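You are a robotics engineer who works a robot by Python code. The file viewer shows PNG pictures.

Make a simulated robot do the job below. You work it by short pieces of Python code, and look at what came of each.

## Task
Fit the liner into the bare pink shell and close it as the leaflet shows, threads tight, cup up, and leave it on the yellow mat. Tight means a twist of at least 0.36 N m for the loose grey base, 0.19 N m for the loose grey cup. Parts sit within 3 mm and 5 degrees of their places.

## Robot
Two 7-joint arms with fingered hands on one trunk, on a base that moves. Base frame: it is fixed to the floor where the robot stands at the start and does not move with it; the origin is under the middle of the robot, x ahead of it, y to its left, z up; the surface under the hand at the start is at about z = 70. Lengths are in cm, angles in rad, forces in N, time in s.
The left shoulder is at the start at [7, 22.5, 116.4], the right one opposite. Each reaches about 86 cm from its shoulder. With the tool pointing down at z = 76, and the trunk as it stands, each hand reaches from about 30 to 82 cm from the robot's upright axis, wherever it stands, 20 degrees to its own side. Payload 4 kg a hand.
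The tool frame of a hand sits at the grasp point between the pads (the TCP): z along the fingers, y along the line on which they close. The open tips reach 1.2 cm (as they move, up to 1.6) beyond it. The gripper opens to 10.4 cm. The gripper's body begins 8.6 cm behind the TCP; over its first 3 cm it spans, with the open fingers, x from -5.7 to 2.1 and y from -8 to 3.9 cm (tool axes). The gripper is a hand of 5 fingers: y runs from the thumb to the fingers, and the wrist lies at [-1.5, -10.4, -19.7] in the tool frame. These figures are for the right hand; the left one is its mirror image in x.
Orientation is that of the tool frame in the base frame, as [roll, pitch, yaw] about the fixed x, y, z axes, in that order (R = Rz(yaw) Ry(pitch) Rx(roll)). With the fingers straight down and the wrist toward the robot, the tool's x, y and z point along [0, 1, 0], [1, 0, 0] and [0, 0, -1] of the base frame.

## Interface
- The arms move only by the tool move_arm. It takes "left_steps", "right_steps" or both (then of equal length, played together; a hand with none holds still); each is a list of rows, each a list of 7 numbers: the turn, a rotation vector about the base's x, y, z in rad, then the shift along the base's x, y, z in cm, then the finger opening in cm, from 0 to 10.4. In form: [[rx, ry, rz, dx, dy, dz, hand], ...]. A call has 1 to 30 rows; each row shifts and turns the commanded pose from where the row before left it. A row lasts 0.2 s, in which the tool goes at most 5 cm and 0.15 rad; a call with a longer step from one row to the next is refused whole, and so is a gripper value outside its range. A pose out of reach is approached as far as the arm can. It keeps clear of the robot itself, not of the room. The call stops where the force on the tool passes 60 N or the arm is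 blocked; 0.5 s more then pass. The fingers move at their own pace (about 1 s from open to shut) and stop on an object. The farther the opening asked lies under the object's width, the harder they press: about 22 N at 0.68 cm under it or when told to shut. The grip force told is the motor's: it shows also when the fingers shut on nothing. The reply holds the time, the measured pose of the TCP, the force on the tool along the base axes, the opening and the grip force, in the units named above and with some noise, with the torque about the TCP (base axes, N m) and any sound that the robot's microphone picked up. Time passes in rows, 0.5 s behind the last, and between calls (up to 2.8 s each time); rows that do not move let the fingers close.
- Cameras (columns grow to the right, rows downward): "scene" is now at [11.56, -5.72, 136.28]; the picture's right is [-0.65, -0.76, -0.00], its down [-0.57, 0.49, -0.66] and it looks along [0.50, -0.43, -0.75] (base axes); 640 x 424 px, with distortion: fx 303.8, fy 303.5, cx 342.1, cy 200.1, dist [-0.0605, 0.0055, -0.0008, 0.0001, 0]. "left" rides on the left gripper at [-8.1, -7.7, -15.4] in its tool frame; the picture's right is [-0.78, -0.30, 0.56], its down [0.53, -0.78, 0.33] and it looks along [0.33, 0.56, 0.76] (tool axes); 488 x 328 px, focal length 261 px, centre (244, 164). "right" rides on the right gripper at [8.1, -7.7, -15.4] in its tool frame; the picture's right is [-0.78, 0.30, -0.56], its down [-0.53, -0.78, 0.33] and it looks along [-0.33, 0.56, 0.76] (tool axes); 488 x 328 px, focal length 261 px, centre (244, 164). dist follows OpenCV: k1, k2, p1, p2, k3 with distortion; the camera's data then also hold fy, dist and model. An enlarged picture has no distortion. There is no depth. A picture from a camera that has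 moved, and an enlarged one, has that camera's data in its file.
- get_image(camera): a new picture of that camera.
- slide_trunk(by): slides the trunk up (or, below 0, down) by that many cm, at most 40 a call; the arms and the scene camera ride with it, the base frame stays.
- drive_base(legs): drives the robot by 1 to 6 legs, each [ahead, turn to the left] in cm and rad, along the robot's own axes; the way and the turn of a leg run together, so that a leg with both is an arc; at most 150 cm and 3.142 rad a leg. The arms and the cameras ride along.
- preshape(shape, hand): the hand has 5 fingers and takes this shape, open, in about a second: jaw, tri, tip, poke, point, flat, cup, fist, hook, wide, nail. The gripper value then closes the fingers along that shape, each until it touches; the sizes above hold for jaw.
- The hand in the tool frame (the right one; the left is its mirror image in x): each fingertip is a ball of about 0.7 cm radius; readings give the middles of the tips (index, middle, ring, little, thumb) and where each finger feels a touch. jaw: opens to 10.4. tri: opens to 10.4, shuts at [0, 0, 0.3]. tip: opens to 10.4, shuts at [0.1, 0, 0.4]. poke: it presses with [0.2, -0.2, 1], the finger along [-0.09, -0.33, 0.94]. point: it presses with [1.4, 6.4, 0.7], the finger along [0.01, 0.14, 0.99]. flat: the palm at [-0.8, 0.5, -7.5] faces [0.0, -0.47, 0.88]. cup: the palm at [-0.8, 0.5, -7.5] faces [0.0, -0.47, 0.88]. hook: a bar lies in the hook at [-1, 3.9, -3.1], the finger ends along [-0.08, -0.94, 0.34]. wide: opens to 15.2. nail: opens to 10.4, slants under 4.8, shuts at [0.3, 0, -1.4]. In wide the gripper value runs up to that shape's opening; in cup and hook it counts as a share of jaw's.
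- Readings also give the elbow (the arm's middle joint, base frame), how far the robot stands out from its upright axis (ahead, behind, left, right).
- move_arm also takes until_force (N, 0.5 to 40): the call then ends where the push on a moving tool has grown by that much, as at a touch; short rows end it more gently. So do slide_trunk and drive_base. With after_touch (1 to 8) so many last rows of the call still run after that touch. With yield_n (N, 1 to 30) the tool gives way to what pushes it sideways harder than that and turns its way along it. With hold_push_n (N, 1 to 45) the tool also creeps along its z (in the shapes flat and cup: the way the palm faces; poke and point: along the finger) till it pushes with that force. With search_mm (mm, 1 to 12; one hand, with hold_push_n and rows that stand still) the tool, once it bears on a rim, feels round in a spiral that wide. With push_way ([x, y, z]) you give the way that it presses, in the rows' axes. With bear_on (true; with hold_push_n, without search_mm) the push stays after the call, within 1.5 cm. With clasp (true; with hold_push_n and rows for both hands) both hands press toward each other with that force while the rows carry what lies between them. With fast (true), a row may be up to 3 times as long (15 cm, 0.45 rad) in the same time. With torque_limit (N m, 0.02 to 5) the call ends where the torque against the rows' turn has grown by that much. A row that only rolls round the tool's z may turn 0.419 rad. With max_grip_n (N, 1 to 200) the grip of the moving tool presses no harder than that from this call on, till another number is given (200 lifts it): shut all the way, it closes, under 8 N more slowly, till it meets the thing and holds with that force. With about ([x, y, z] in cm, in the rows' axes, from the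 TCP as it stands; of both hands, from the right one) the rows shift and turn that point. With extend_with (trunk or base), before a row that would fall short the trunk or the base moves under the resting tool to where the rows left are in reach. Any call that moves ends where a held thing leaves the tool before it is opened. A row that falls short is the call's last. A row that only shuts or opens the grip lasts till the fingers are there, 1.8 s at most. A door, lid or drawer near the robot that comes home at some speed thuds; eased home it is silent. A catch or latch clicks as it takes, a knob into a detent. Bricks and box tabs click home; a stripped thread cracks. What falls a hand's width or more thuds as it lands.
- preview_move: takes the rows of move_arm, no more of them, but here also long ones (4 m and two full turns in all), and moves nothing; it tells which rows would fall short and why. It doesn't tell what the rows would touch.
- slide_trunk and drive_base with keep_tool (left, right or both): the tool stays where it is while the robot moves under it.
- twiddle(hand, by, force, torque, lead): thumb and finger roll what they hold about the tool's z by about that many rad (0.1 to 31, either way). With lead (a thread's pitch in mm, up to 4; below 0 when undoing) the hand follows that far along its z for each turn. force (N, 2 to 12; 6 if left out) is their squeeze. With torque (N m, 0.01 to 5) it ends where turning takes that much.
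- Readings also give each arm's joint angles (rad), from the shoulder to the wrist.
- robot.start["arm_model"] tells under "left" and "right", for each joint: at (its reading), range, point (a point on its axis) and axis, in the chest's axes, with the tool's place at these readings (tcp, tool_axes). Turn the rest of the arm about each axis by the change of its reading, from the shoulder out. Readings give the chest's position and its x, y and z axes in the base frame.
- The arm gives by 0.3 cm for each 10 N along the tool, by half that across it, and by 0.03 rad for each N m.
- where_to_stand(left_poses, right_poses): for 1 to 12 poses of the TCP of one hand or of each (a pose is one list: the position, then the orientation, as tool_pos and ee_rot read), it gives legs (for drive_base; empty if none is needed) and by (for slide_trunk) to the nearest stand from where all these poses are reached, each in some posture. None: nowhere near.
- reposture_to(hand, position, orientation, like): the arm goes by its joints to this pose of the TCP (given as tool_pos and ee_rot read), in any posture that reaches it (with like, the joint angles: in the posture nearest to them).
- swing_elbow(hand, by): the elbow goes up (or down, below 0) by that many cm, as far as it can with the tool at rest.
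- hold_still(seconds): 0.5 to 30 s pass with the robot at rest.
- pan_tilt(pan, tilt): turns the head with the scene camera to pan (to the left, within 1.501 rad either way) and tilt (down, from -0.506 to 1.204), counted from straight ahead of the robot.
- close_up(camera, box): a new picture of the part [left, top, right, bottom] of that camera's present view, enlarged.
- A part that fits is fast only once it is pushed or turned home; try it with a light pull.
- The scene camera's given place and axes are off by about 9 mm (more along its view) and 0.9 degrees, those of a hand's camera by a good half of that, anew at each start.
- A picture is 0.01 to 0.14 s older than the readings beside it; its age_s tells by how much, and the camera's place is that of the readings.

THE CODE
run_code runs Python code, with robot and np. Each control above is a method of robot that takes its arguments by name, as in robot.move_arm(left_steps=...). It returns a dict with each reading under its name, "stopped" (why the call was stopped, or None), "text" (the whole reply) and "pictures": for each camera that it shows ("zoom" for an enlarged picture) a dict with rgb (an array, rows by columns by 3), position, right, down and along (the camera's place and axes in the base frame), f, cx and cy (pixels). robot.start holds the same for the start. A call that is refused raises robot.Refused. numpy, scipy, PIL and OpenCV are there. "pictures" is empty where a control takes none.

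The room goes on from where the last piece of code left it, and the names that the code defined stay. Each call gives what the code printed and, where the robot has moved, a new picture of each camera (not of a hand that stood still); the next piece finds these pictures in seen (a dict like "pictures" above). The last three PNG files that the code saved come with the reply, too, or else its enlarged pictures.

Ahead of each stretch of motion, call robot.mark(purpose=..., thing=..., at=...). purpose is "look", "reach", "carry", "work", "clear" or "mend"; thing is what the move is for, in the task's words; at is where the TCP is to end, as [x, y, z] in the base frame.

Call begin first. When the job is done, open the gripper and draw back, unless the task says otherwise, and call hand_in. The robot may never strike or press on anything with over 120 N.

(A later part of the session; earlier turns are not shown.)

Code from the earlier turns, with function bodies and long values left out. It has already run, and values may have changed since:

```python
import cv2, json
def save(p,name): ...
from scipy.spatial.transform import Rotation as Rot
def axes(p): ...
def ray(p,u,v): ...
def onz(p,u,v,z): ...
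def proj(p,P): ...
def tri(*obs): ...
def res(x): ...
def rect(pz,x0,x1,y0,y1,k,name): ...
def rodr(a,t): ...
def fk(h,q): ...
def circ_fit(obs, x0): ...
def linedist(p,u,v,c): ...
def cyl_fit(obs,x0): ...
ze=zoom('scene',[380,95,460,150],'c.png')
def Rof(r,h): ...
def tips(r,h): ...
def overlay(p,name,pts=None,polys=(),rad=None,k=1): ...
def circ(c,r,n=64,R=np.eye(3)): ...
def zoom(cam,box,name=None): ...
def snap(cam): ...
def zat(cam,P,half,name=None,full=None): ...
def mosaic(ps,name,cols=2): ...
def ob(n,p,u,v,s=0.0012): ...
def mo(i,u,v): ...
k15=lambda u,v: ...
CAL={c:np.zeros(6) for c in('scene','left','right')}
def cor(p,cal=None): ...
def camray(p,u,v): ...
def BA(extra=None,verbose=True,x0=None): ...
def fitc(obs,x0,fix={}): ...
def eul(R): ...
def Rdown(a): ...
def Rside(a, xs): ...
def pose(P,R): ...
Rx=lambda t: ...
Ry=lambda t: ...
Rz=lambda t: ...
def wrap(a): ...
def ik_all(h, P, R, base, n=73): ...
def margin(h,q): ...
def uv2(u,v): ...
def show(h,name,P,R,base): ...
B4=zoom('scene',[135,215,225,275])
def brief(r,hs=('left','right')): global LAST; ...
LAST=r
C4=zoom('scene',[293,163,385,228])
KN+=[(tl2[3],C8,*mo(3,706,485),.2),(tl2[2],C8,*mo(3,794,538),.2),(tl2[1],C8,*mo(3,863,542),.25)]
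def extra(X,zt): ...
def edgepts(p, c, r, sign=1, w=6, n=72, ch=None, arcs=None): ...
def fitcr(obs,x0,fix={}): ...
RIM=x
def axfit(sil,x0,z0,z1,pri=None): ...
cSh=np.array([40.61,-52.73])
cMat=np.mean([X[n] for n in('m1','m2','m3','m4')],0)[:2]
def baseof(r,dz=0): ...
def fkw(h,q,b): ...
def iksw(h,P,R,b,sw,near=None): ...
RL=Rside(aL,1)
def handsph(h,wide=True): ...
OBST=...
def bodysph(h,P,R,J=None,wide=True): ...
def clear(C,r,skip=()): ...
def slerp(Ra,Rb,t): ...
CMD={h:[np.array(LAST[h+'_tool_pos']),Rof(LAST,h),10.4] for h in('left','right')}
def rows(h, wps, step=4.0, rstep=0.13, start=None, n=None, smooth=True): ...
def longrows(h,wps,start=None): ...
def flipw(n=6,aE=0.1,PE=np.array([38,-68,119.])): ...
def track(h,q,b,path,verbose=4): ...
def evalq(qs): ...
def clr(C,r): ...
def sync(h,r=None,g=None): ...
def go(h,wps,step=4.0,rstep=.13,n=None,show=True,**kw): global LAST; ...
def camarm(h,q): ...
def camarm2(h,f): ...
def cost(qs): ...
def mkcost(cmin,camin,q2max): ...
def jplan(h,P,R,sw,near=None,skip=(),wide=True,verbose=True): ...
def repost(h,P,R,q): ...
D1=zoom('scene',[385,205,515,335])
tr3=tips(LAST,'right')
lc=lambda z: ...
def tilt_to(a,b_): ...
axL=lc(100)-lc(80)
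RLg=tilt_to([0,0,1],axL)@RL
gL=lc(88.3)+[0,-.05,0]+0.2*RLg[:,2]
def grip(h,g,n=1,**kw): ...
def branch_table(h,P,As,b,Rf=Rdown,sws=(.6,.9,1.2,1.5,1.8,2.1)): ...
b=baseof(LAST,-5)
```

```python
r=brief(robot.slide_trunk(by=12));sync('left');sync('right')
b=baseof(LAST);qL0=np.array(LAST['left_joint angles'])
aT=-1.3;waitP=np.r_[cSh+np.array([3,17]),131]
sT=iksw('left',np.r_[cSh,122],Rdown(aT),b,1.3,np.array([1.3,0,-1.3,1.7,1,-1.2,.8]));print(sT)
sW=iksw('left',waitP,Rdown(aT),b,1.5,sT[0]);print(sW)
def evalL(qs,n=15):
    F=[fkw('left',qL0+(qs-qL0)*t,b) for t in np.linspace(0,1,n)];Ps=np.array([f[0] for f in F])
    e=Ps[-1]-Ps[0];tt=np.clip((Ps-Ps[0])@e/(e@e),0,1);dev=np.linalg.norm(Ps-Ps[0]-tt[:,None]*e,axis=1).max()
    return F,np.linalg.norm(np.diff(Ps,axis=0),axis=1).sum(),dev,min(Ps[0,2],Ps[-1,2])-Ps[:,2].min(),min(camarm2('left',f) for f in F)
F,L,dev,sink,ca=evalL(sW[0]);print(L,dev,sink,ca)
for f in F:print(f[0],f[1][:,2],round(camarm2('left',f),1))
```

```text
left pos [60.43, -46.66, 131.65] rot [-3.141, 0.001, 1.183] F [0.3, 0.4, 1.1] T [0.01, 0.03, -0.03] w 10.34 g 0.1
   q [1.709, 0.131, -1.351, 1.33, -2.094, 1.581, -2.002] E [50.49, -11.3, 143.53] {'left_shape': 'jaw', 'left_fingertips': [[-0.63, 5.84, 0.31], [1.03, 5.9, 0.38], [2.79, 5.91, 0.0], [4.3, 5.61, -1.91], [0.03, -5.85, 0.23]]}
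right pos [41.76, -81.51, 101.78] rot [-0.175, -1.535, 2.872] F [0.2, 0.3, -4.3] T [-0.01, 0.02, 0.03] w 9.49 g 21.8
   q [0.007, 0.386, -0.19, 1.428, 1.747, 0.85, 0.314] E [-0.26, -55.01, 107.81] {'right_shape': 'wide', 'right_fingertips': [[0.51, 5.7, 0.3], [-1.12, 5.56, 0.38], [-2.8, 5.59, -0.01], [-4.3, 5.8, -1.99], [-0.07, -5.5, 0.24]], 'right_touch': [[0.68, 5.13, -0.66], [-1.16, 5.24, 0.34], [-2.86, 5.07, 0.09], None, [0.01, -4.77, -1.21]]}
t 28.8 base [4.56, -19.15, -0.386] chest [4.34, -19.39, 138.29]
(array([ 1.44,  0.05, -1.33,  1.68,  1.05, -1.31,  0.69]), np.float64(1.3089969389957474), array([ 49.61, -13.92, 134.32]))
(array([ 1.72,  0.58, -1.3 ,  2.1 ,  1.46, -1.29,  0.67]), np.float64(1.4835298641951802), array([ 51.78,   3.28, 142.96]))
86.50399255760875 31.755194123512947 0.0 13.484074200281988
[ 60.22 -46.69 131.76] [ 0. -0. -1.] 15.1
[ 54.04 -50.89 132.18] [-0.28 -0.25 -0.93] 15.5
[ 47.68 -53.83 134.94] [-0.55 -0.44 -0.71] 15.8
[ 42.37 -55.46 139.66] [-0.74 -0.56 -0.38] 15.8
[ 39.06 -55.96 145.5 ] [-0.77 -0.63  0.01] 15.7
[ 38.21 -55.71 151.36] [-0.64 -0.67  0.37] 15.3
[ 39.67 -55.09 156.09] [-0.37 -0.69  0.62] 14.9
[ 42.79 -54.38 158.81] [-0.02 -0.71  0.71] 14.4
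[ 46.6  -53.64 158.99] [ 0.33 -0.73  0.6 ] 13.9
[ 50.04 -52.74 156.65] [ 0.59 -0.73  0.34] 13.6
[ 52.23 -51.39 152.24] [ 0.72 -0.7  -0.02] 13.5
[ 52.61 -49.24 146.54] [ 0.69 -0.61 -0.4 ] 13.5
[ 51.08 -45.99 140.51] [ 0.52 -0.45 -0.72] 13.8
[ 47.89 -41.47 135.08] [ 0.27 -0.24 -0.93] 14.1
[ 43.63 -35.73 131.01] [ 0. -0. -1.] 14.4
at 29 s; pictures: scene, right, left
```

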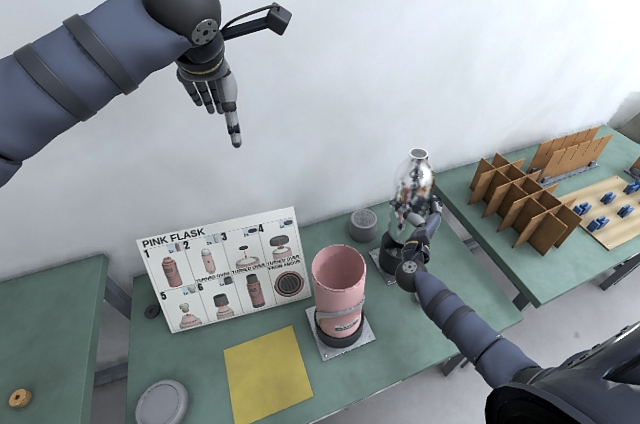

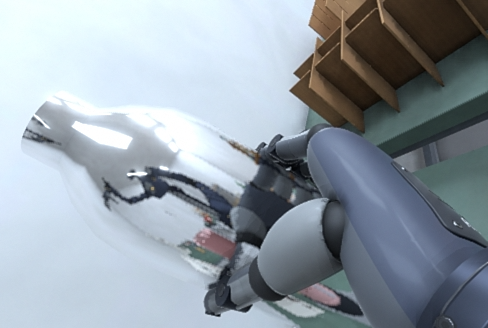

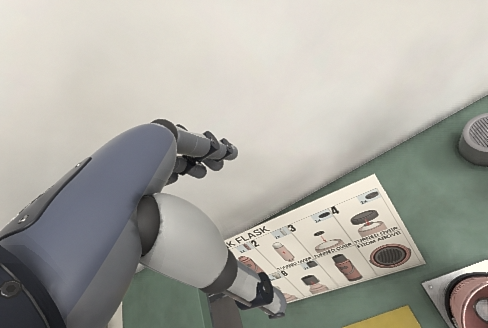

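```python
for t in(.7,.75,.8,.85):
    qs=qL0+(sW[0]-qL0)*t;print(t,qs,evalL(qs)[1:])
qs=qL0+(sW[0]-qL0)*.75;Pq,Rq,_=fkw('left',qs,b)
robot.mark(purpose='reach',thing='liner',at=[float(a) for a in waitP])
repost('left',Pq,Rq,qs)
r=brief(robot.preshape(shape='wide',hand='left'),('left',));CMD['left'][2]=15.2
```

```text
0.7 [ 1.71  0.44 -1.32  1.87  0.4  -0.43 -0.13] (np.float64(56.546064011892554), np.float64(15.520511053808253), np.float64(0.0), np.float64(13.496632478576187))
0.75 [ 1.71  0.47 -1.31  1.9   0.57 -0.57 -0.  ] (np.float64(60.55063144893932), np.float64(15.515156289417591), np.float64(0.0), np.float64(13.487471303459815))
0.8 [ 1.71  0.49 -1.31  1.94  0.75 -0.72  0.13] (np.float64(65.02979922144914), np.float64(17.924248703188745), np.float64(0.0), np.float64(13.482887239884858))
0.85 [ 1.71  0.51 -1.31  1.98  0.93 -0.86  0.27] (np.float64(69.93895752299771), np.float64(21.284409799173144), np.float64(0.0), np.float64(13.479529698540526))
left pos [52.61, -50.43, 149.53] rot [2.129, -1.151, 0.31] F [0.4, 0.2, -0.2] T [-0.01, 0.03, 0.01] w 10.34 g 0.0
   q [1.953, 0.492, -1.593, 1.908, 0.367, -0.468, 0.403] E [50.25, 0.96, 149.46] {'left_shape': 'jaw', 'left_fingertips': [[-0.63, 5.84, 0.31], [1.03, 5.9, 0.38], [2.79, 5.91, 0.0], [4.3, 5.61, -1.91], [0.03, -5.85, 0.23]]}
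t 33.2 base [4.56, -19.15, -0.386] chest [4.27, -19.41, 138.56]
left pos [52.67, -50.4, 149.52] rot [2.129, -1.151, 0.31] F [-0.8, 0.0, 0.0] T [0.01, -0.02, 0.01] w 14.98 g 0.0
   q [1.955, 0.494, -1.593, 1.906, 0.368, -0.464, 0.403] E [50.25, 0.96, 149.46] {'left_shape': 'wide', 'left_fingertips': [[-0.6, 8.1, -1.31], [1.13, 8.15, -1.07], [2.82, 8.2, -1.67], [4.44, 7.58, -3.64], [0.12, -8.38, -1.45]]}
t 34.1 base [4.56, -19.15, -0.386] chest [4.28, -19.42, 138.56]
at 34 s; pictures: scene, left
```

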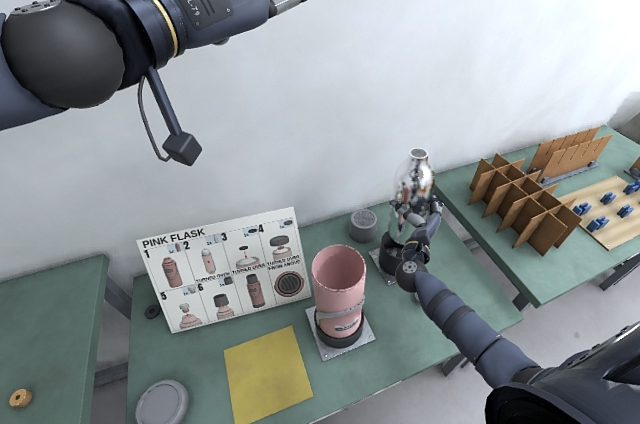

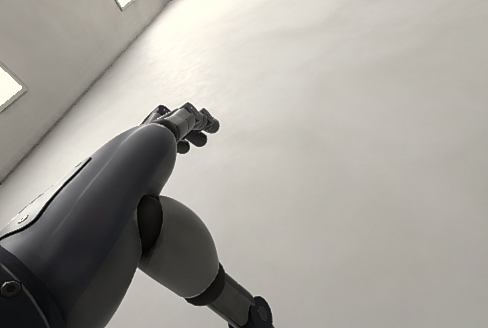

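```python
b=baseof(LAST);sync('left');sync('right')
P0,R0r,_=CMD['right'];aE=0.1;PE=np.r_[cSh+[0,-.0],119.5];RE=Rside(aE,-1)
def ss(x): x=np.clip(x,0,1);return x*x*(3-2*x)
N=30;pathR=[]
for k in range(N+1):
    t=k/N;f=np.clip((t-.03)/.92,0,1);f=.75*f+.25*ss(f)
    xy=P0[:2]+(PE[:2]-P0[:2])*ss((t-.25)/.75)+np.array([-3,0])*np.sin(np.pi*ss(t));z=P0[2]+(PE[2]-P0[2])*np.sin(np.pi/2*min(1,t/.7))
    Rb=slerp(R0r,Rside(aE,1),ss(t));pathR.append((np.r_[xy,z],Rb@Rz(-np.pi*f),8.2))
waitP=np.r_[cSh+np.array([2,21]),133]
rwL,pathL=rows('left',[(waitP,Rdown(aT),15.2)],n=20);pathL=pathL+[pathL[-1]]*10
def torows(path): return [[*map(float,Rot.from_matrix(b_[1]@a_[1].T).as_rotvec()),*map(float,b_[0]-a_[0]),float(b_[2])] for a_,b_ in zip(path,path[1:])]
rwR=torows(pathR);rwL=torows(pathL)
print(np.linalg.norm(np.array(rwR)[:,:3],axis=1).max(),np.linalg.norm(np.array(rwR)[:,3:6],axis=1).max(),np.linalg.norm(np.array(rwL)[:,:3],axis=1).max())
qR=track('right',LAST['right_joint angles'],b,pathR,5);qL=track('left',LAST['left_joint angles'],b,pathL,5)
LIN=np.array([(-13,0,0,5.3),(-8,0,0,5.3),(-3,0,0,5.3),(2,0,0,5.3),(7,0,0,5.3),(12.5,0,0,2.9),(-18,0,0,1)],float)
del OBST['liner']
def pair(A,B): return round(float((np.linalg.norm(A[0][:,None]-B[0][None],axis=2)-A[1][:,None]-B[1][None]).min()),1)
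for k in range(0,N+1,2):
    fR=fkw('right',qR[k],b);fL=fkw('left',qL[k],b);Ln=(LIN[:,:3]@fR[1].T+fR[0],LIN[:,3]);BR=bodysph('right',*fR);BL=bodysph('left',*fL)
    print(k,'liner',clear(*Ln),'arm',clear(*BR),'liner-left',pair(Ln,BL),'arms',pair(BR,BL),round(camarm2('right',fR),1),round(camarm2('left',fL),1))
print(robot.preview_move(left_steps=rwL,right_steps=rwR)['text'])
```

```text
0.13071767604755097 1.9395736215652808 0.07396461400077046
0 [ 0.01  0.39 -0.19  1.41  1.74  0.85  0.33] err 0.0 E [ -0.19 -54.89 107.87]
5 [-0.02  0.51 -0.22  1.51  1.57  0.9   0.16] err 0.0 E [ -2.58 -57.83 109.48]
10 [-0.08  0.75 -0.28  1.55  1.25  0.96  0.11] err 0.0 E [ -6.21 -63.25 113.93]
15 [-0.16  0.98 -0.33  1.65  0.91  1.04 -0.07] err 0.0 E [ -9.07 -67.47 119.59]
20 [-0.16  1.15 -0.38  1.82  0.59  0.95 -0.35] err 0.0 E [ -9.5  -70.37 124.44]
25 [-0.03  1.25 -0.48  2.01  0.25  0.68 -0.53] err 0.0 E [ -8.2  -72.11 127.2 ]
30 [ 0.14  1.3  -0.61  2.13 -0.02  0.47 -0.52] err 0.0 E [ -6.94 -73.11 128.85]
0 [ 1.95  0.5  -1.59  1.91  0.36 -0.46  0.4 ] err 0.0 E [ 50.37   1.1  149.62]
5 [ 2.1   0.55 -1.67  2.06  0.74 -0.65  0.5 ] err 0.0 E [ 48.56   3.61 153.17]
10 [ 2.19  0.6  -1.69  2.13  1.12 -0.78  0.56] err 0.0 E [ 47.23   5.56 154.88]
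15 [ 2.21  0.65 -1.7   2.17  1.45 -0.89  0.59] err 0.0 E [ 46.82   7.34 154.75]
20 [ 2.17  0.72 -1.72  2.19  1.72 -0.98  0.64] err 0.0 E [ 47.06   9.26 153.13]
25 [ 2.17  0.72 -1.72  2.19  1.72 -0.98  0.64] err 0.0 E [ 47.06   9.26 153.13]
30 [ 2.17  0.72 -1.72  2.19  1.72 -0.98  0.64] err 0.0 E [ 47.06   9.26 153.13]
0 liner (1.3, 'lholder') arm (5.0, 'shell') liner-left 41.9 arms 31.6 12.3 14.2
2 liner (4.0, 'lholder') arm (5.4, 'shell') liner-left 38.9 arms 29.6 12.5 14.2
4 liner (7.3, 'lholder') arm (6.7, 'shell') liner-left 35.6 arms 27.9 12.6 14.3
6 liner (11.3, 'lholder') arm (8.8, 'shell') liner-left 32.8 arms 26.7 12.7 14.3
8 liner (15.6, 'lholder') arm (11.5, 'shell') liner-left 30.5 arms 25.8 12.7 14.4
10 liner (16.9, 'shell') arm (12.0, 'shell') liner-left 28.5 arms 25.4 12.7 14.4
12 liner (15.2, 'shell') arm (12.1, 'shell') liner-left 26.6 arms 25.2 12.7 14.4
14 liner (13.0, 'shell') arm (12.2, 'shell') liner-left 25.2 arms 25.3 12.9 14.4
16 liner (10.9, 'shell') arm (12.3, 'shell') liner-left 24.2 arms 25.6 13.3 14.5
18 liner (8.8, 'shell') arm (12.3, 'shell') liner-left 22.8 arms 23.6 13.7 14.5
20 liner (6.5, 'shell') arm (12.1, 'shell') liner-left 21.2 arms 19.7 14.1 14.5
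22 liner (4.5, 'shell') arm (11.7, 'shell') liner-left 19.7 arms 16.2 14.4 14.5
24 liner (3.0, 'shell') arm (11.4, 'shell') liner-left 16.5 arms 13.3 14.6 14.5
26 liner (2.1, 'shell') arm (11.3, 'shell') liner-left 12.3 arms 11.7 14.6 14.5
28 liner (1.8, 'shell') arm (11.7, 'shell') liner-left 8.2 arms 11.3 14.6 14.5
30 liner (1.8, 'shell') arm (11.7, 'shell') liner-left 7.0 arms 11.2 14.6 14.5
every row is in reach
left fingertips at the last pose, as now bent (base frame): [[44.3, -39.9, 134.2], [45.9, -39.3, 134.0], [47.6, -39.0, 134.5], [49.1, -37.9, 136.5], [40.5, -23.7, 134.4]]
right fingertips at the last pose, as now bent (base frame): [[40.3, -46.9, 119.0], [40.4, -47.1, 120.7], [40.0, -47.1, 122.3], [37.9, -47.1, 123.8], [41.5, -58.2, 119.5]]
at 34 s; pictures: scene
```

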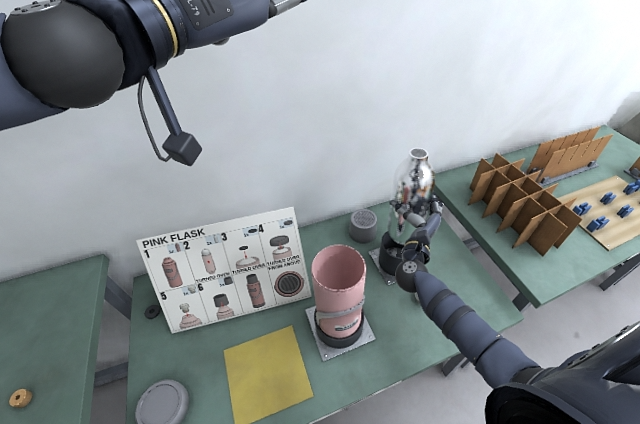

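```python
robot.mark(purpose='carry',thing='liner',at=[float(a) for a in PE])
r=brief(robot.move_arm(left_steps=rwL,right_steps=rwR))
CMD['right']=list(pathR[-1]);CMD['left']=list(pathL[-1])
```

```text
> left joints allow a turn about the tool's z of: [3.316, -2.967]
  > right joints allow a turn about the tool's z of: [3.491, -0.524]
left pos [42.79, -31.74, 132.89] rot [3.141, -0.005, 0.277] F [-0.7, 1.2, -0.3] T [0.03, 0.0, -0.03] w 15.19 g 0.0
   q [2.171, 0.714, -1.712, 2.189, 1.712, -0.984, 0.649] E [47.2, 9.37, 152.78] {'left_shape': 'wide', 'left_fingertips': [[-0.59, 8.37, -1.5], [1.08, 8.29, -1.33], [2.81, 8.38, -1.65], [4.65, 7.83, -3.88], [0.01, -8.35, -1.52]], "left joints allow a turn about the tool's z of": [3.316, -2.967]}
right pos [40.61, -52.64, 119.53] rot [-0.127, 1.567, -0.026] F [0.0, -0.1, -4.0] T [-0.02, 0.0, 0.0] w 10.16 g 22.2
   q [0.119, 1.297, -0.588, 2.136, -0.024, 0.469, -0.511] E [-7.23, -73.12, 128.98] {'right_shape': 'wide', 'right_fingertips': [[0.72, 5.61, 0.33], [-0.97, 5.24, 0.53], [-2.71, 5.45, 0.05], [-4.33, 5.8, -2.11], [-0.01, -5.8, 0.12]], 'right_touch': [[0.66, 4.91, -0.39], [-1.07, 4.9, 0.4], [-2.73, 4.91, -0.02], None, [0.1, -4.96, -1.06]], "right joints allow a turn about the tool's z of": [3.491, -0.524]}
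t 40.5 base [4.56, -19.15, -0.386] chest [4.27, -19.38, 138.59]
at 40 s; pictures: scene, right, left
```

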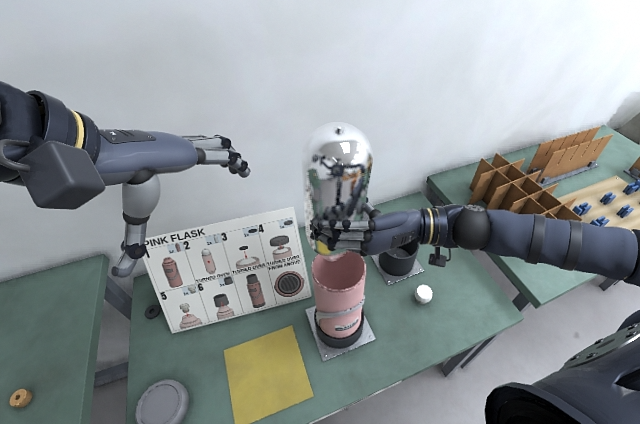

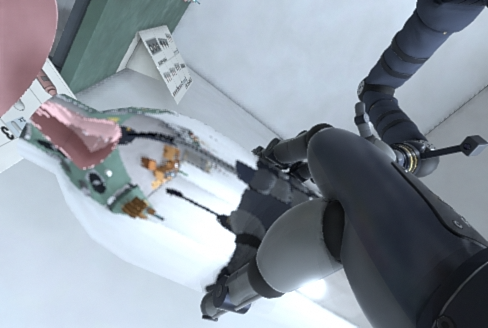

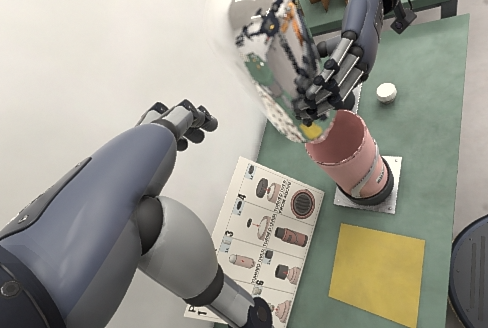

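```python
S4=snap('scene');R4=snap('right');L4=snap('left')
E1=zoom('scene',[275,115,405,205]);E2=zoom('scene',[265,190,415,300]);E3=zoom('left',[215,0,375,110]);E4=zoom('left',[255,90,405,190])
mosaic([E1,E2,E3,E4],'a.png')
E5=zoom('right',[0,60,170,200]);E6=zoom('right',[40,130,260,300]);E7=zoom('left',[320,145,420,215]);E8=zoom('left',[300,210,460,328])
mosaic([E5,E6,E7,E8],'b.png')
```

```text
at 40 s; pictures: a.png, b.png
```

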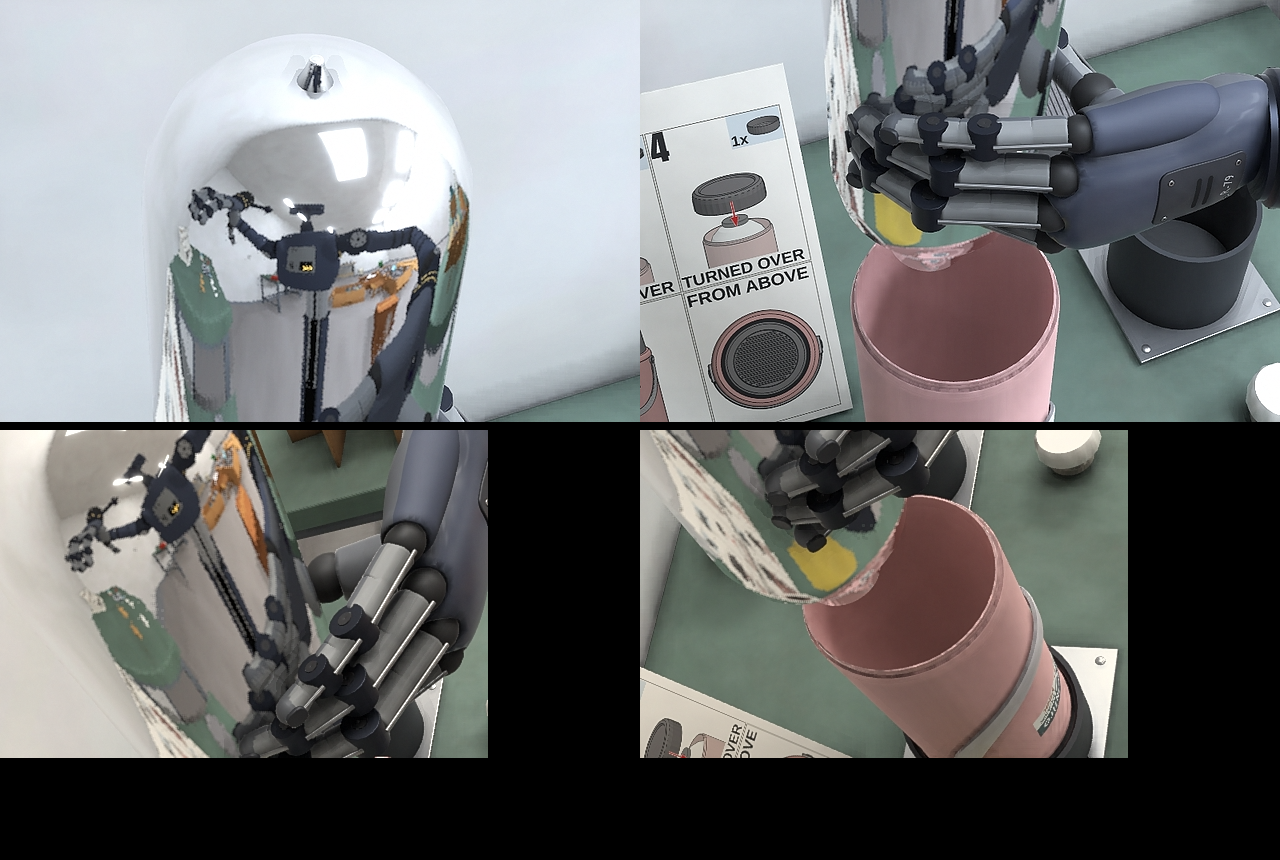

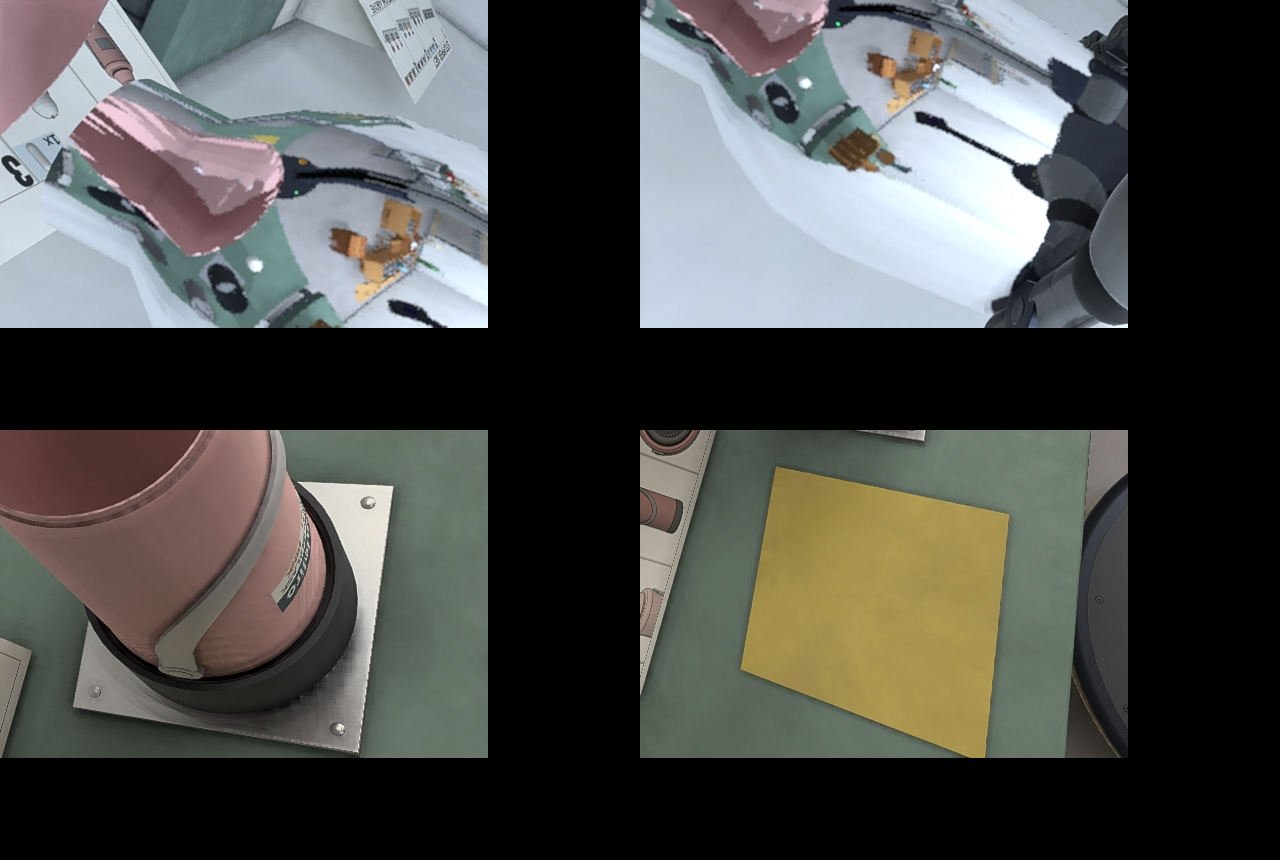

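```python
ob('sNR',E7,*mo(2,368,502));ob('sNL',E7,*mo(2,338,729));ob('sFL',E7,*mo(2,96,691));ob('leafBR',E7,*mo(2,32,651))
ob('m2',E8,*mo(3,776,467));ob('m3',E8,*mo(3,1009,514));ob('m1',E8,*mo(3,741,669))
ob('lNL',E2,*mo(1,1146,349));ob('lNR',E2,*mo(1,1267,302));ob('leafTR',E2,*mo(1,783,64));ob('leafBR',E2,*mo(1,851,408))
ob('lNL',D1,134.5,176.3);ob('lNR',D1,244,137);ob('lFL',D1,76.7,82.5);ob('sNR',D1,72.7,363.2)
KN+=[(tr3[0],D1,368.5,79.2,.12),(tr3[4],D1,177.5,145.5,.15)]
X,ZT=BA(extra,verbose=False);print(ZT,CAL,(X['sNL']+X['sFR'])/2)
x,e=fitcr([(q,edgepts(q,RIM[:3],RIM[3],1,6)) for q in(ze,B4,C4,E2,E4)],RIM);print('rim inner',x,e);RIM=x
sil=[(E1,146,210),(E1,153,400),(E1,472,220),(E1,450,380),(E2,*mo(1,826,60)),(E2,*mo(1,832,160)),(E2,*mo(1,1062,20)),
     (E3,*mo(2,52,540)),(E3,*mo(2,150,745)),(E3,*mo(2,250,440)),(E3,*mo(2,300,560)),(E4,*mo(3,655,470)),(E6,*mo(1,870,271)),(E6,*mo(1,960,306)),(E5,440,128)]
xa,fun=axfit(sil,[40.6,-52.7,40.6,-52.7,5.1],112,132);print(xa,fun)
ax=lambda z:np.r_[xa[:2]+(xa[2:4]-xa[:2])*(z-112)/20,z]
def onaxis(p,u,v):
    o,d=ray(cor(p),u,v);a=ax(100);e=ax(101)-a;t=np.linalg.lstsq(np.array([e,-d]).T,o-a,rcond=None)[0];return a+t[0]*e,np.linalg.norm(a+t[0]*e-o-t[1]*d)
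print('pip base',onaxis(E1,315,84),'tip',onaxis(E1,317,59),'mouth',onaxis(E5,85,145))
cs_=[circ(ax(z),xa[4]) for z in(113,118,125,132)]+[circ(ax(105.6),2.25),circ(RIM[:3],RIM[3])]
overlay(cor(S4),'a.png',None,cs_,k=2);overlay(cor(L4),'b.png',None,cs_,k=2.5);overlay(cor(R4),'c.png',None,cs_[:2]+cs_[4:5],k=2.5)
```

```text
70.14128586790889 {'scene': array([ 0.45, -0.33, -0.28,  0.  ,  0.  , -0.  ]), 'left': array([ 0.12, -0.16, -0.73,  0.  , -0.  ,  0.  ]), 'right': array([-0.09, -0.4 , -0.5 ,  0.01, -0.  ,  0.01])} [ 40.55 -52.71  70.64]
rim inner [ 40.59 -52.73 102.17   5.61] 0.01
[ 42.59 -53.01  39.4  -52.03   4.84] [ 0.4   0.4  -0.27  0.24  0.34  0.21  0.06 -1.45 -0.23 -0.78 -0.25 -0.08
  0.38  0.51  0.52]
pip base (array([ 38.55, -51.77, 137.32]), np.float64(0.49521389843192987)) tip (array([ 38.41, -51.73, 138.19]), np.float64(0.5040704512378654)) mouth (array([ 43.73, -53.35, 104.88]), np.float64(0.7230198318639499))
at 40 s; pictures: a.png, b.png, c.png
```

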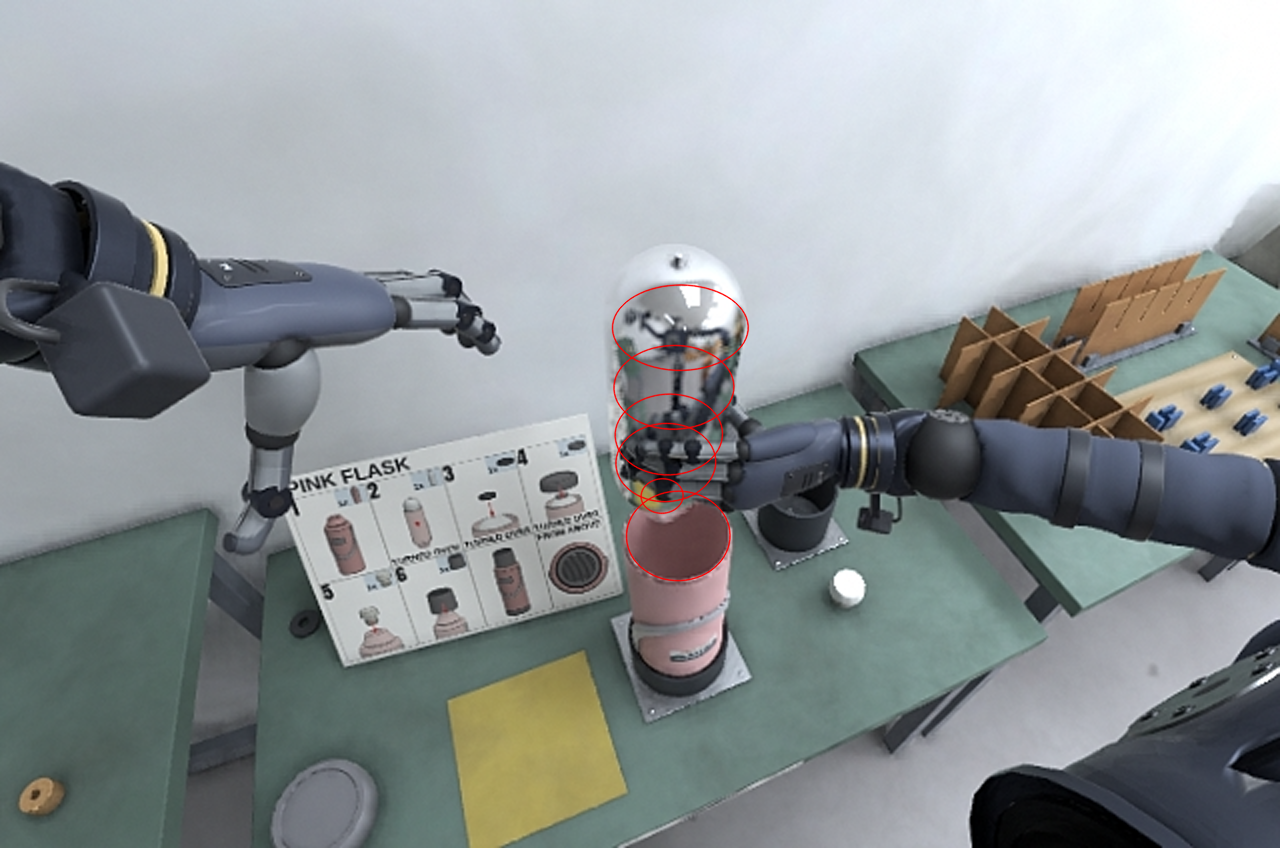

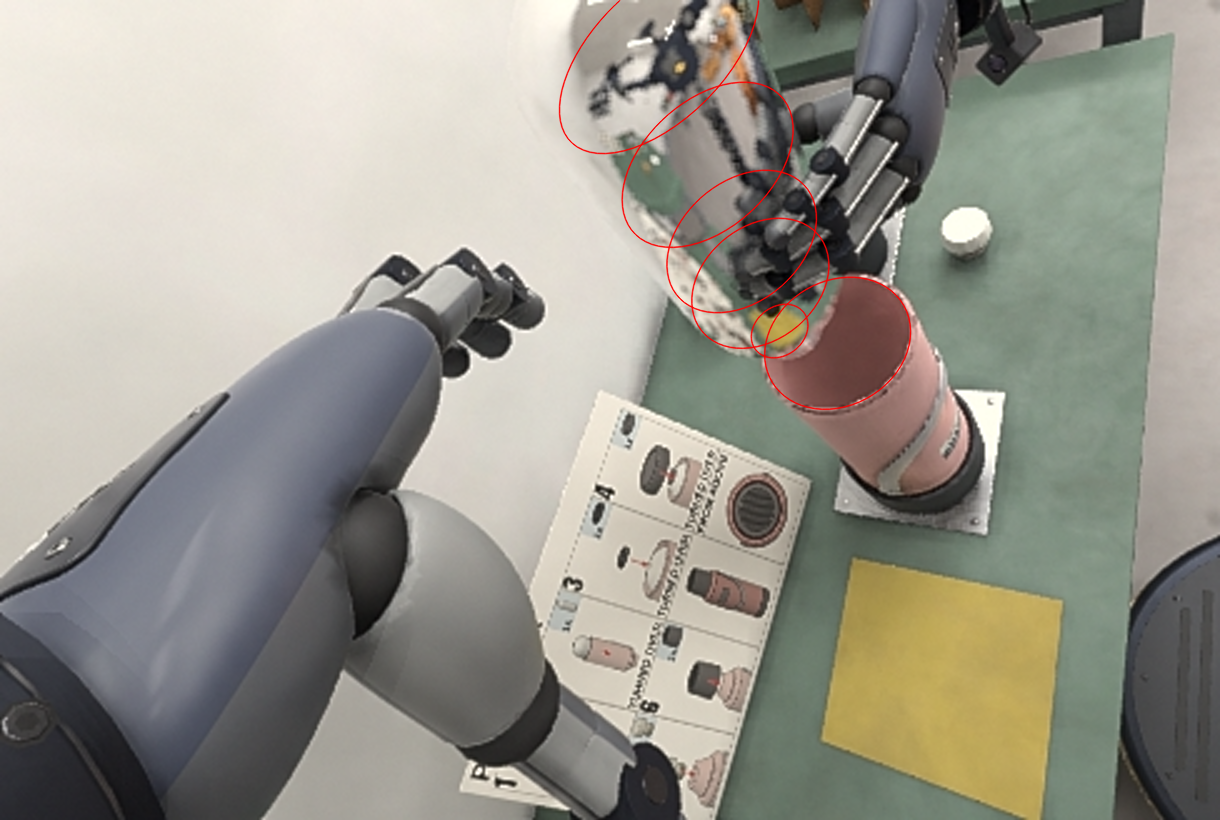

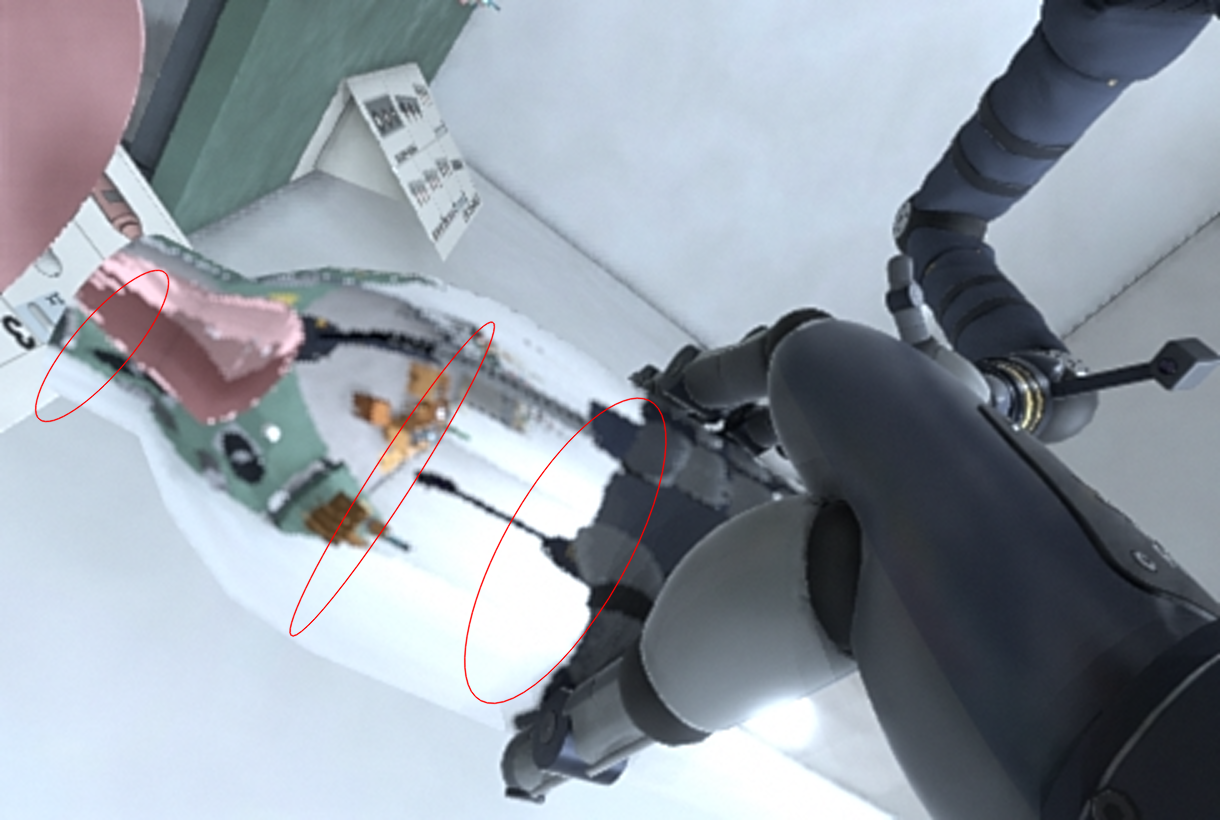

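```python
sil=[(E1,146,210),(E1,153,400),(E1,472,220),(E1,450,380),(E2,*mo(1,826,60)),(E2,*mo(1,832,160)),(E2,*mo(1,1062,20)),
     (E3,*mo(2,250,440)),(E3,*mo(2,300,560)),(E4,*mo(3,655,470)),(E6,*mo(1,870,271)),(E6,*mo(1,960,306)),(E5,440,128)]
xa,fun=axfit(sil,[40.6,-52.7,40.6,-52.7,5.1],112,132);print(xa,fun)
print('pip base',onaxis(E1,315,84),'tip',onaxis(E1,317,59),'mouth',onaxis(E5,85,145))
def enh(p):
    q=dict(p);lab=cv2.cvtColor(p['rgb'],cv2.COLOR_RGB2LAB);lab[...,0]=cv2.createCLAHE(5,(4,4)).apply(cv2.GaussianBlur(lab[...,0],(0,0),.7));q['rgb']=cv2.cvtColor(lab,cv2.COLOR_LAB2RGB);return q
cs_=[circ(ax(z),xa[4]) for z in(113,118,125,132)]+[circ(ax(105.6),2.25),circ(RIM[:3],RIM[3])]
E9=zoom('left',[180,0,400,160]);E10=zoom('scene',[245,110,445,300])
overlay(cor(enh(E10)),'a.png',None,cs_,k=2);overlay(cor(enh(E9)),'b.png',None,cs_,k=2.5);overlay(cor(enh(R4)),'c.png',None,cs_[:2]+cs_[4:5],k=2.5)
```

```text
[ 42.14 -53.    40.41 -52.68   5.13] [-0.01  0.17 -0.05  0.15  0.14  0.18 -0.04 -0.13 -0.01 -0.48  0.07  0.05
 -0.05]
pip base (array([ 40.04, -52.62, 136.3 ]), np.float64(0.049239158570091535)) tip (array([ 39.97, -52.6 , 137.17]), np.float64(0.03068439336305117)) mouth (array([ 42.74, -53.11, 105.03]), np.float64(0.04195440594293375))
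at 40 s; pictures: a.png, b.png, c.png
```

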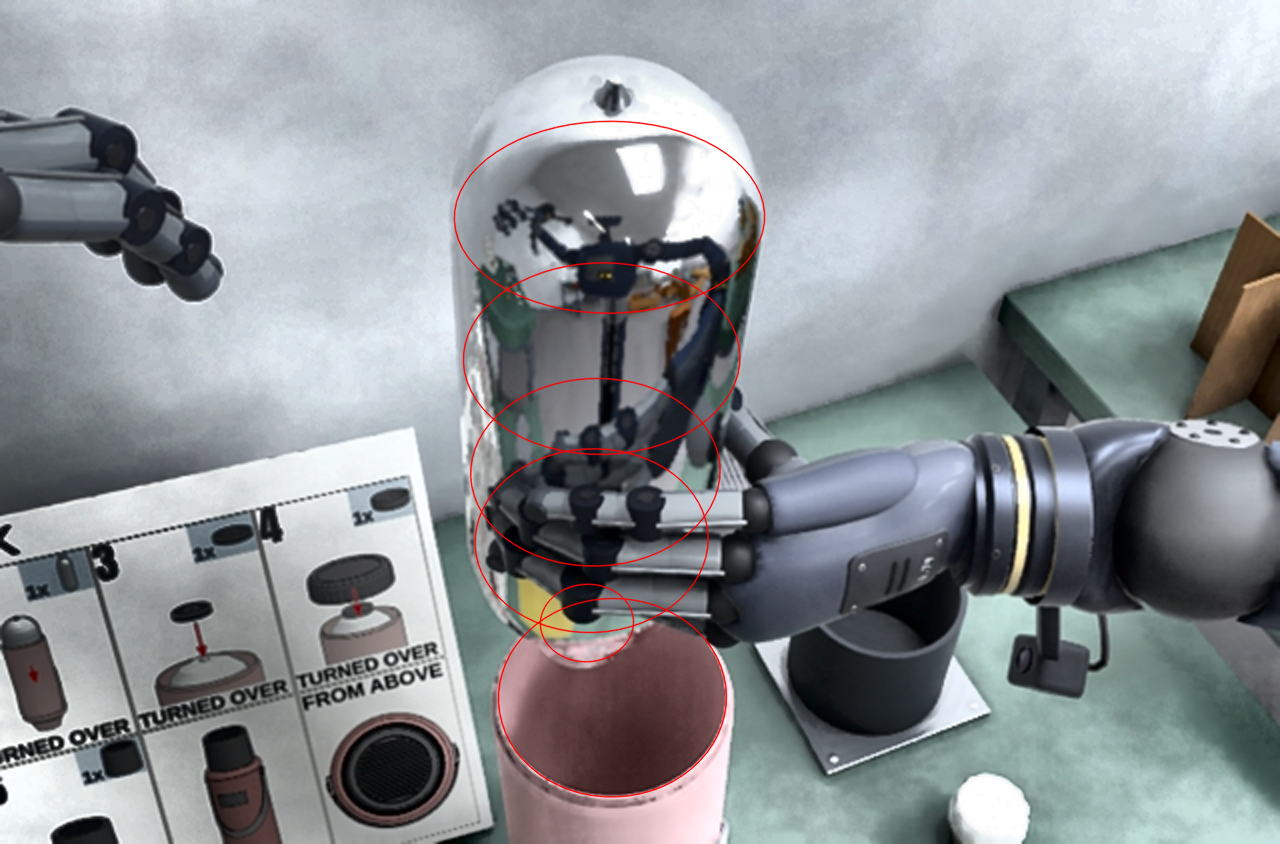

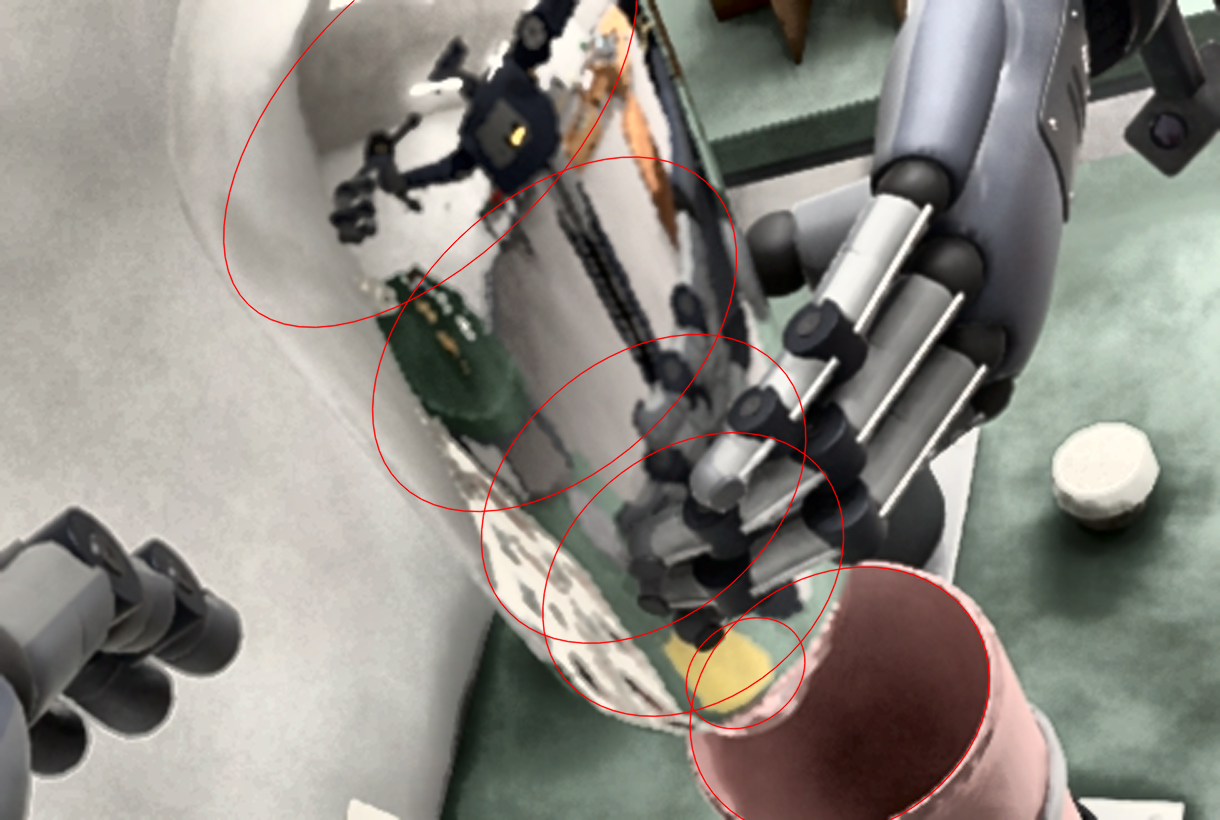

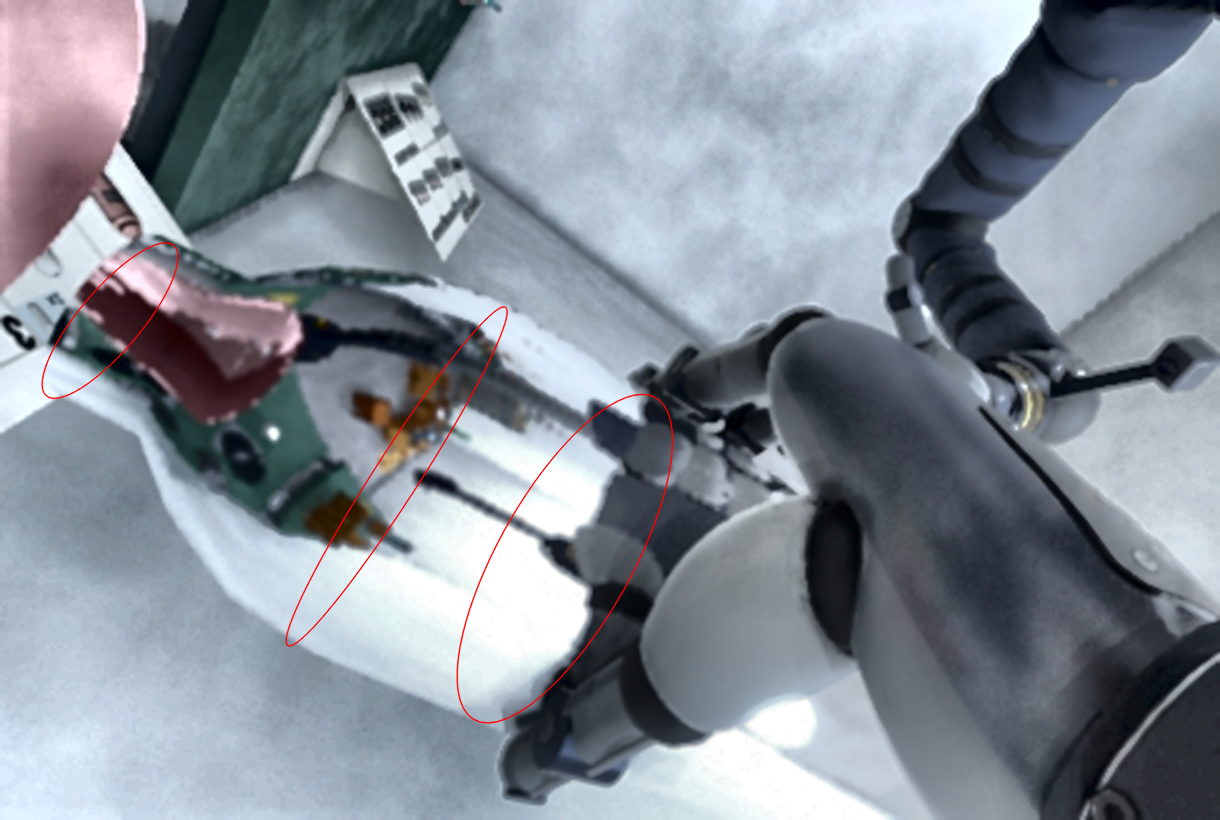

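```python
def kk(p,k,pts): return [(p,(u+.5)/k-.5,(v+.5)/k-.5) for u,v in pts]
sil=kk(E9,2.5,[(250,320),(330,413),(440,542),(500,617),(650,0),(690,100),(725,180),(762,280)])+kk(E10,2,[(450,240),(455,330),(461,450),(468,540),(765,220),(750,310),(735,390)])+kk(R4,2.5,[(330,666),(480,725),(540,320),(620,380)])
xa,fun=axfit(sil,[40.6,-52.7,40.6,-52.7,5.1],112,132);print(xa,fun)
print('pip base',onaxis(E1,315,84),'tip',onaxis(E1,317,59),'mouth',onaxis(E5,85,145))
print('axis at tcp',ax(119.5),'dir',(ax(132)-ax(112))/20)
# dome centre from outline
def spherefit(pts):
    pre=[ray(cor(p),u,v) for p,u,v in pts]
    return [np.round([np.linalg.norm(np.cross(ax(z)-o,d)) for o,d in pre],2) for z in(130.5,131,131.5,132,132.5)]
for a in spherefit(kk(E10,2,[(605,55),(520,82),(470,150),(690,85),(745,155)])+kk(E9,2.5,[(172,60),(170,150),(205,255)])):print(a)
```

```text
[ 42.29 -52.93  40.41 -52.58   5.24] [ 0.01 -0.01 -0.04  0.03 -0.06 -0.01  0.1   0.12 -0.03 -0.    0.06  0.02
 -0.05 -0.01 -0.02 -0.   -0.    0.1  -0.2 ]
pip base (array([ 40.  , -52.5 , 136.37]), np.float64(0.0017596411281249943)) tip (array([ 39.91, -52.49, 137.24]), np.float64(0.012976138673973207)) mouth (array([ 42.95, -53.06, 104.97]), np.float64(0.09504402509916118))
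axis at tcp [ 41.58 -52.8  119.5 ] dir [-0.09  0.02  1.  ]
[6.21 6.02 5.48 5.96 5.55 6.12 5.92 5.53]
[5.8  5.67 5.26 5.59 5.3  5.74 5.63 5.38]
[5.39 5.33 5.06 5.22 5.08 5.38 5.36 5.26]
[4.98 5.   4.88 4.86 4.87 5.03 5.11 5.17]
[4.58 4.67 4.73 4.51 4.69 4.7  4.89 5.12]
at 40 s; pictures: none, as the robot has not moved
```

```python
cSh=RIM[:2].copy();zRim=RIM[2]
Pm,Rm=np.array(LAST['right_tool_pos']),Rof(LAST,'right')
dirL=(ax(132)-ax(112));dirL/=np.linalg.norm(dirL)
LT=dict(p=Rm.T@(ax(119.5)-Pm),d=Rm.T@dirL,eq=Rm.T@(ax(131.6)-Pm),tip=Rm.T@(ax(137.24)-Pm));print(LT)
RI=tilt_to(dirL,[0,0,1])@Rm
def tcp_for(z): return np.r_[cSh,z]-RI@LT['p']
sync('right')
robot.mark(purpose='carry',thing='liner',at=[float(a) for a in tcp_for(106.3)])
go('right',[(tcp_for(117.5),RI,8.2),(tcp_for(112),RI,8.2)],step=1.5,rstep=.04,show=False)
go('right',[(tcp_for(106.3),RI,8.2)],step=.7,until_force=3)
```

```text
{'p': array([ 0.03, -0.26,  0.95]), 'd': array([-1.  ,  0.03, -0.09]), 'eq': array([-12.07,   0.06,  -0.11]), 'tip': array([-17.71,   0.21,  -0.61])}
  > right joints allow a turn about the tool's z of: [4.014, -0.698]
right pos [39.52, -52.47, 106.47] rot [2.808, 1.473, 2.907] F [-0.4, 0.3, -4.1] T [0.02, 0.04, -0.02] w 10.16 g 21.2
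   q [0.058, 1.107, -0.724, 1.878, -0.147, 0.588, -0.585] E [-6.38, -70.43, 122.56] {'right_shape': 'wide', 'right_fingertips': [[0.64, 5.61, 0.37], [-1.1, 5.29, 0.46], [-2.71, 5.45, 0.05], [-4.33, 5.8, -2.11], [-0.01, -5.8, 0.12]], 'right_touch': [[0.58, 4.85, -0.31], [-1.11, 4.8, 0.48], [-2.72, 4.9, 0.07], None, [0.12, -5.01, -0.98]], "right joints allow a turn about the tool's z of": [4.014, -0.698]}
t 44.9 base [4.56, -19.15, -0.386] chest [4.29, -19.4, 138.59]
at 45 s; pictures: scene, right
```

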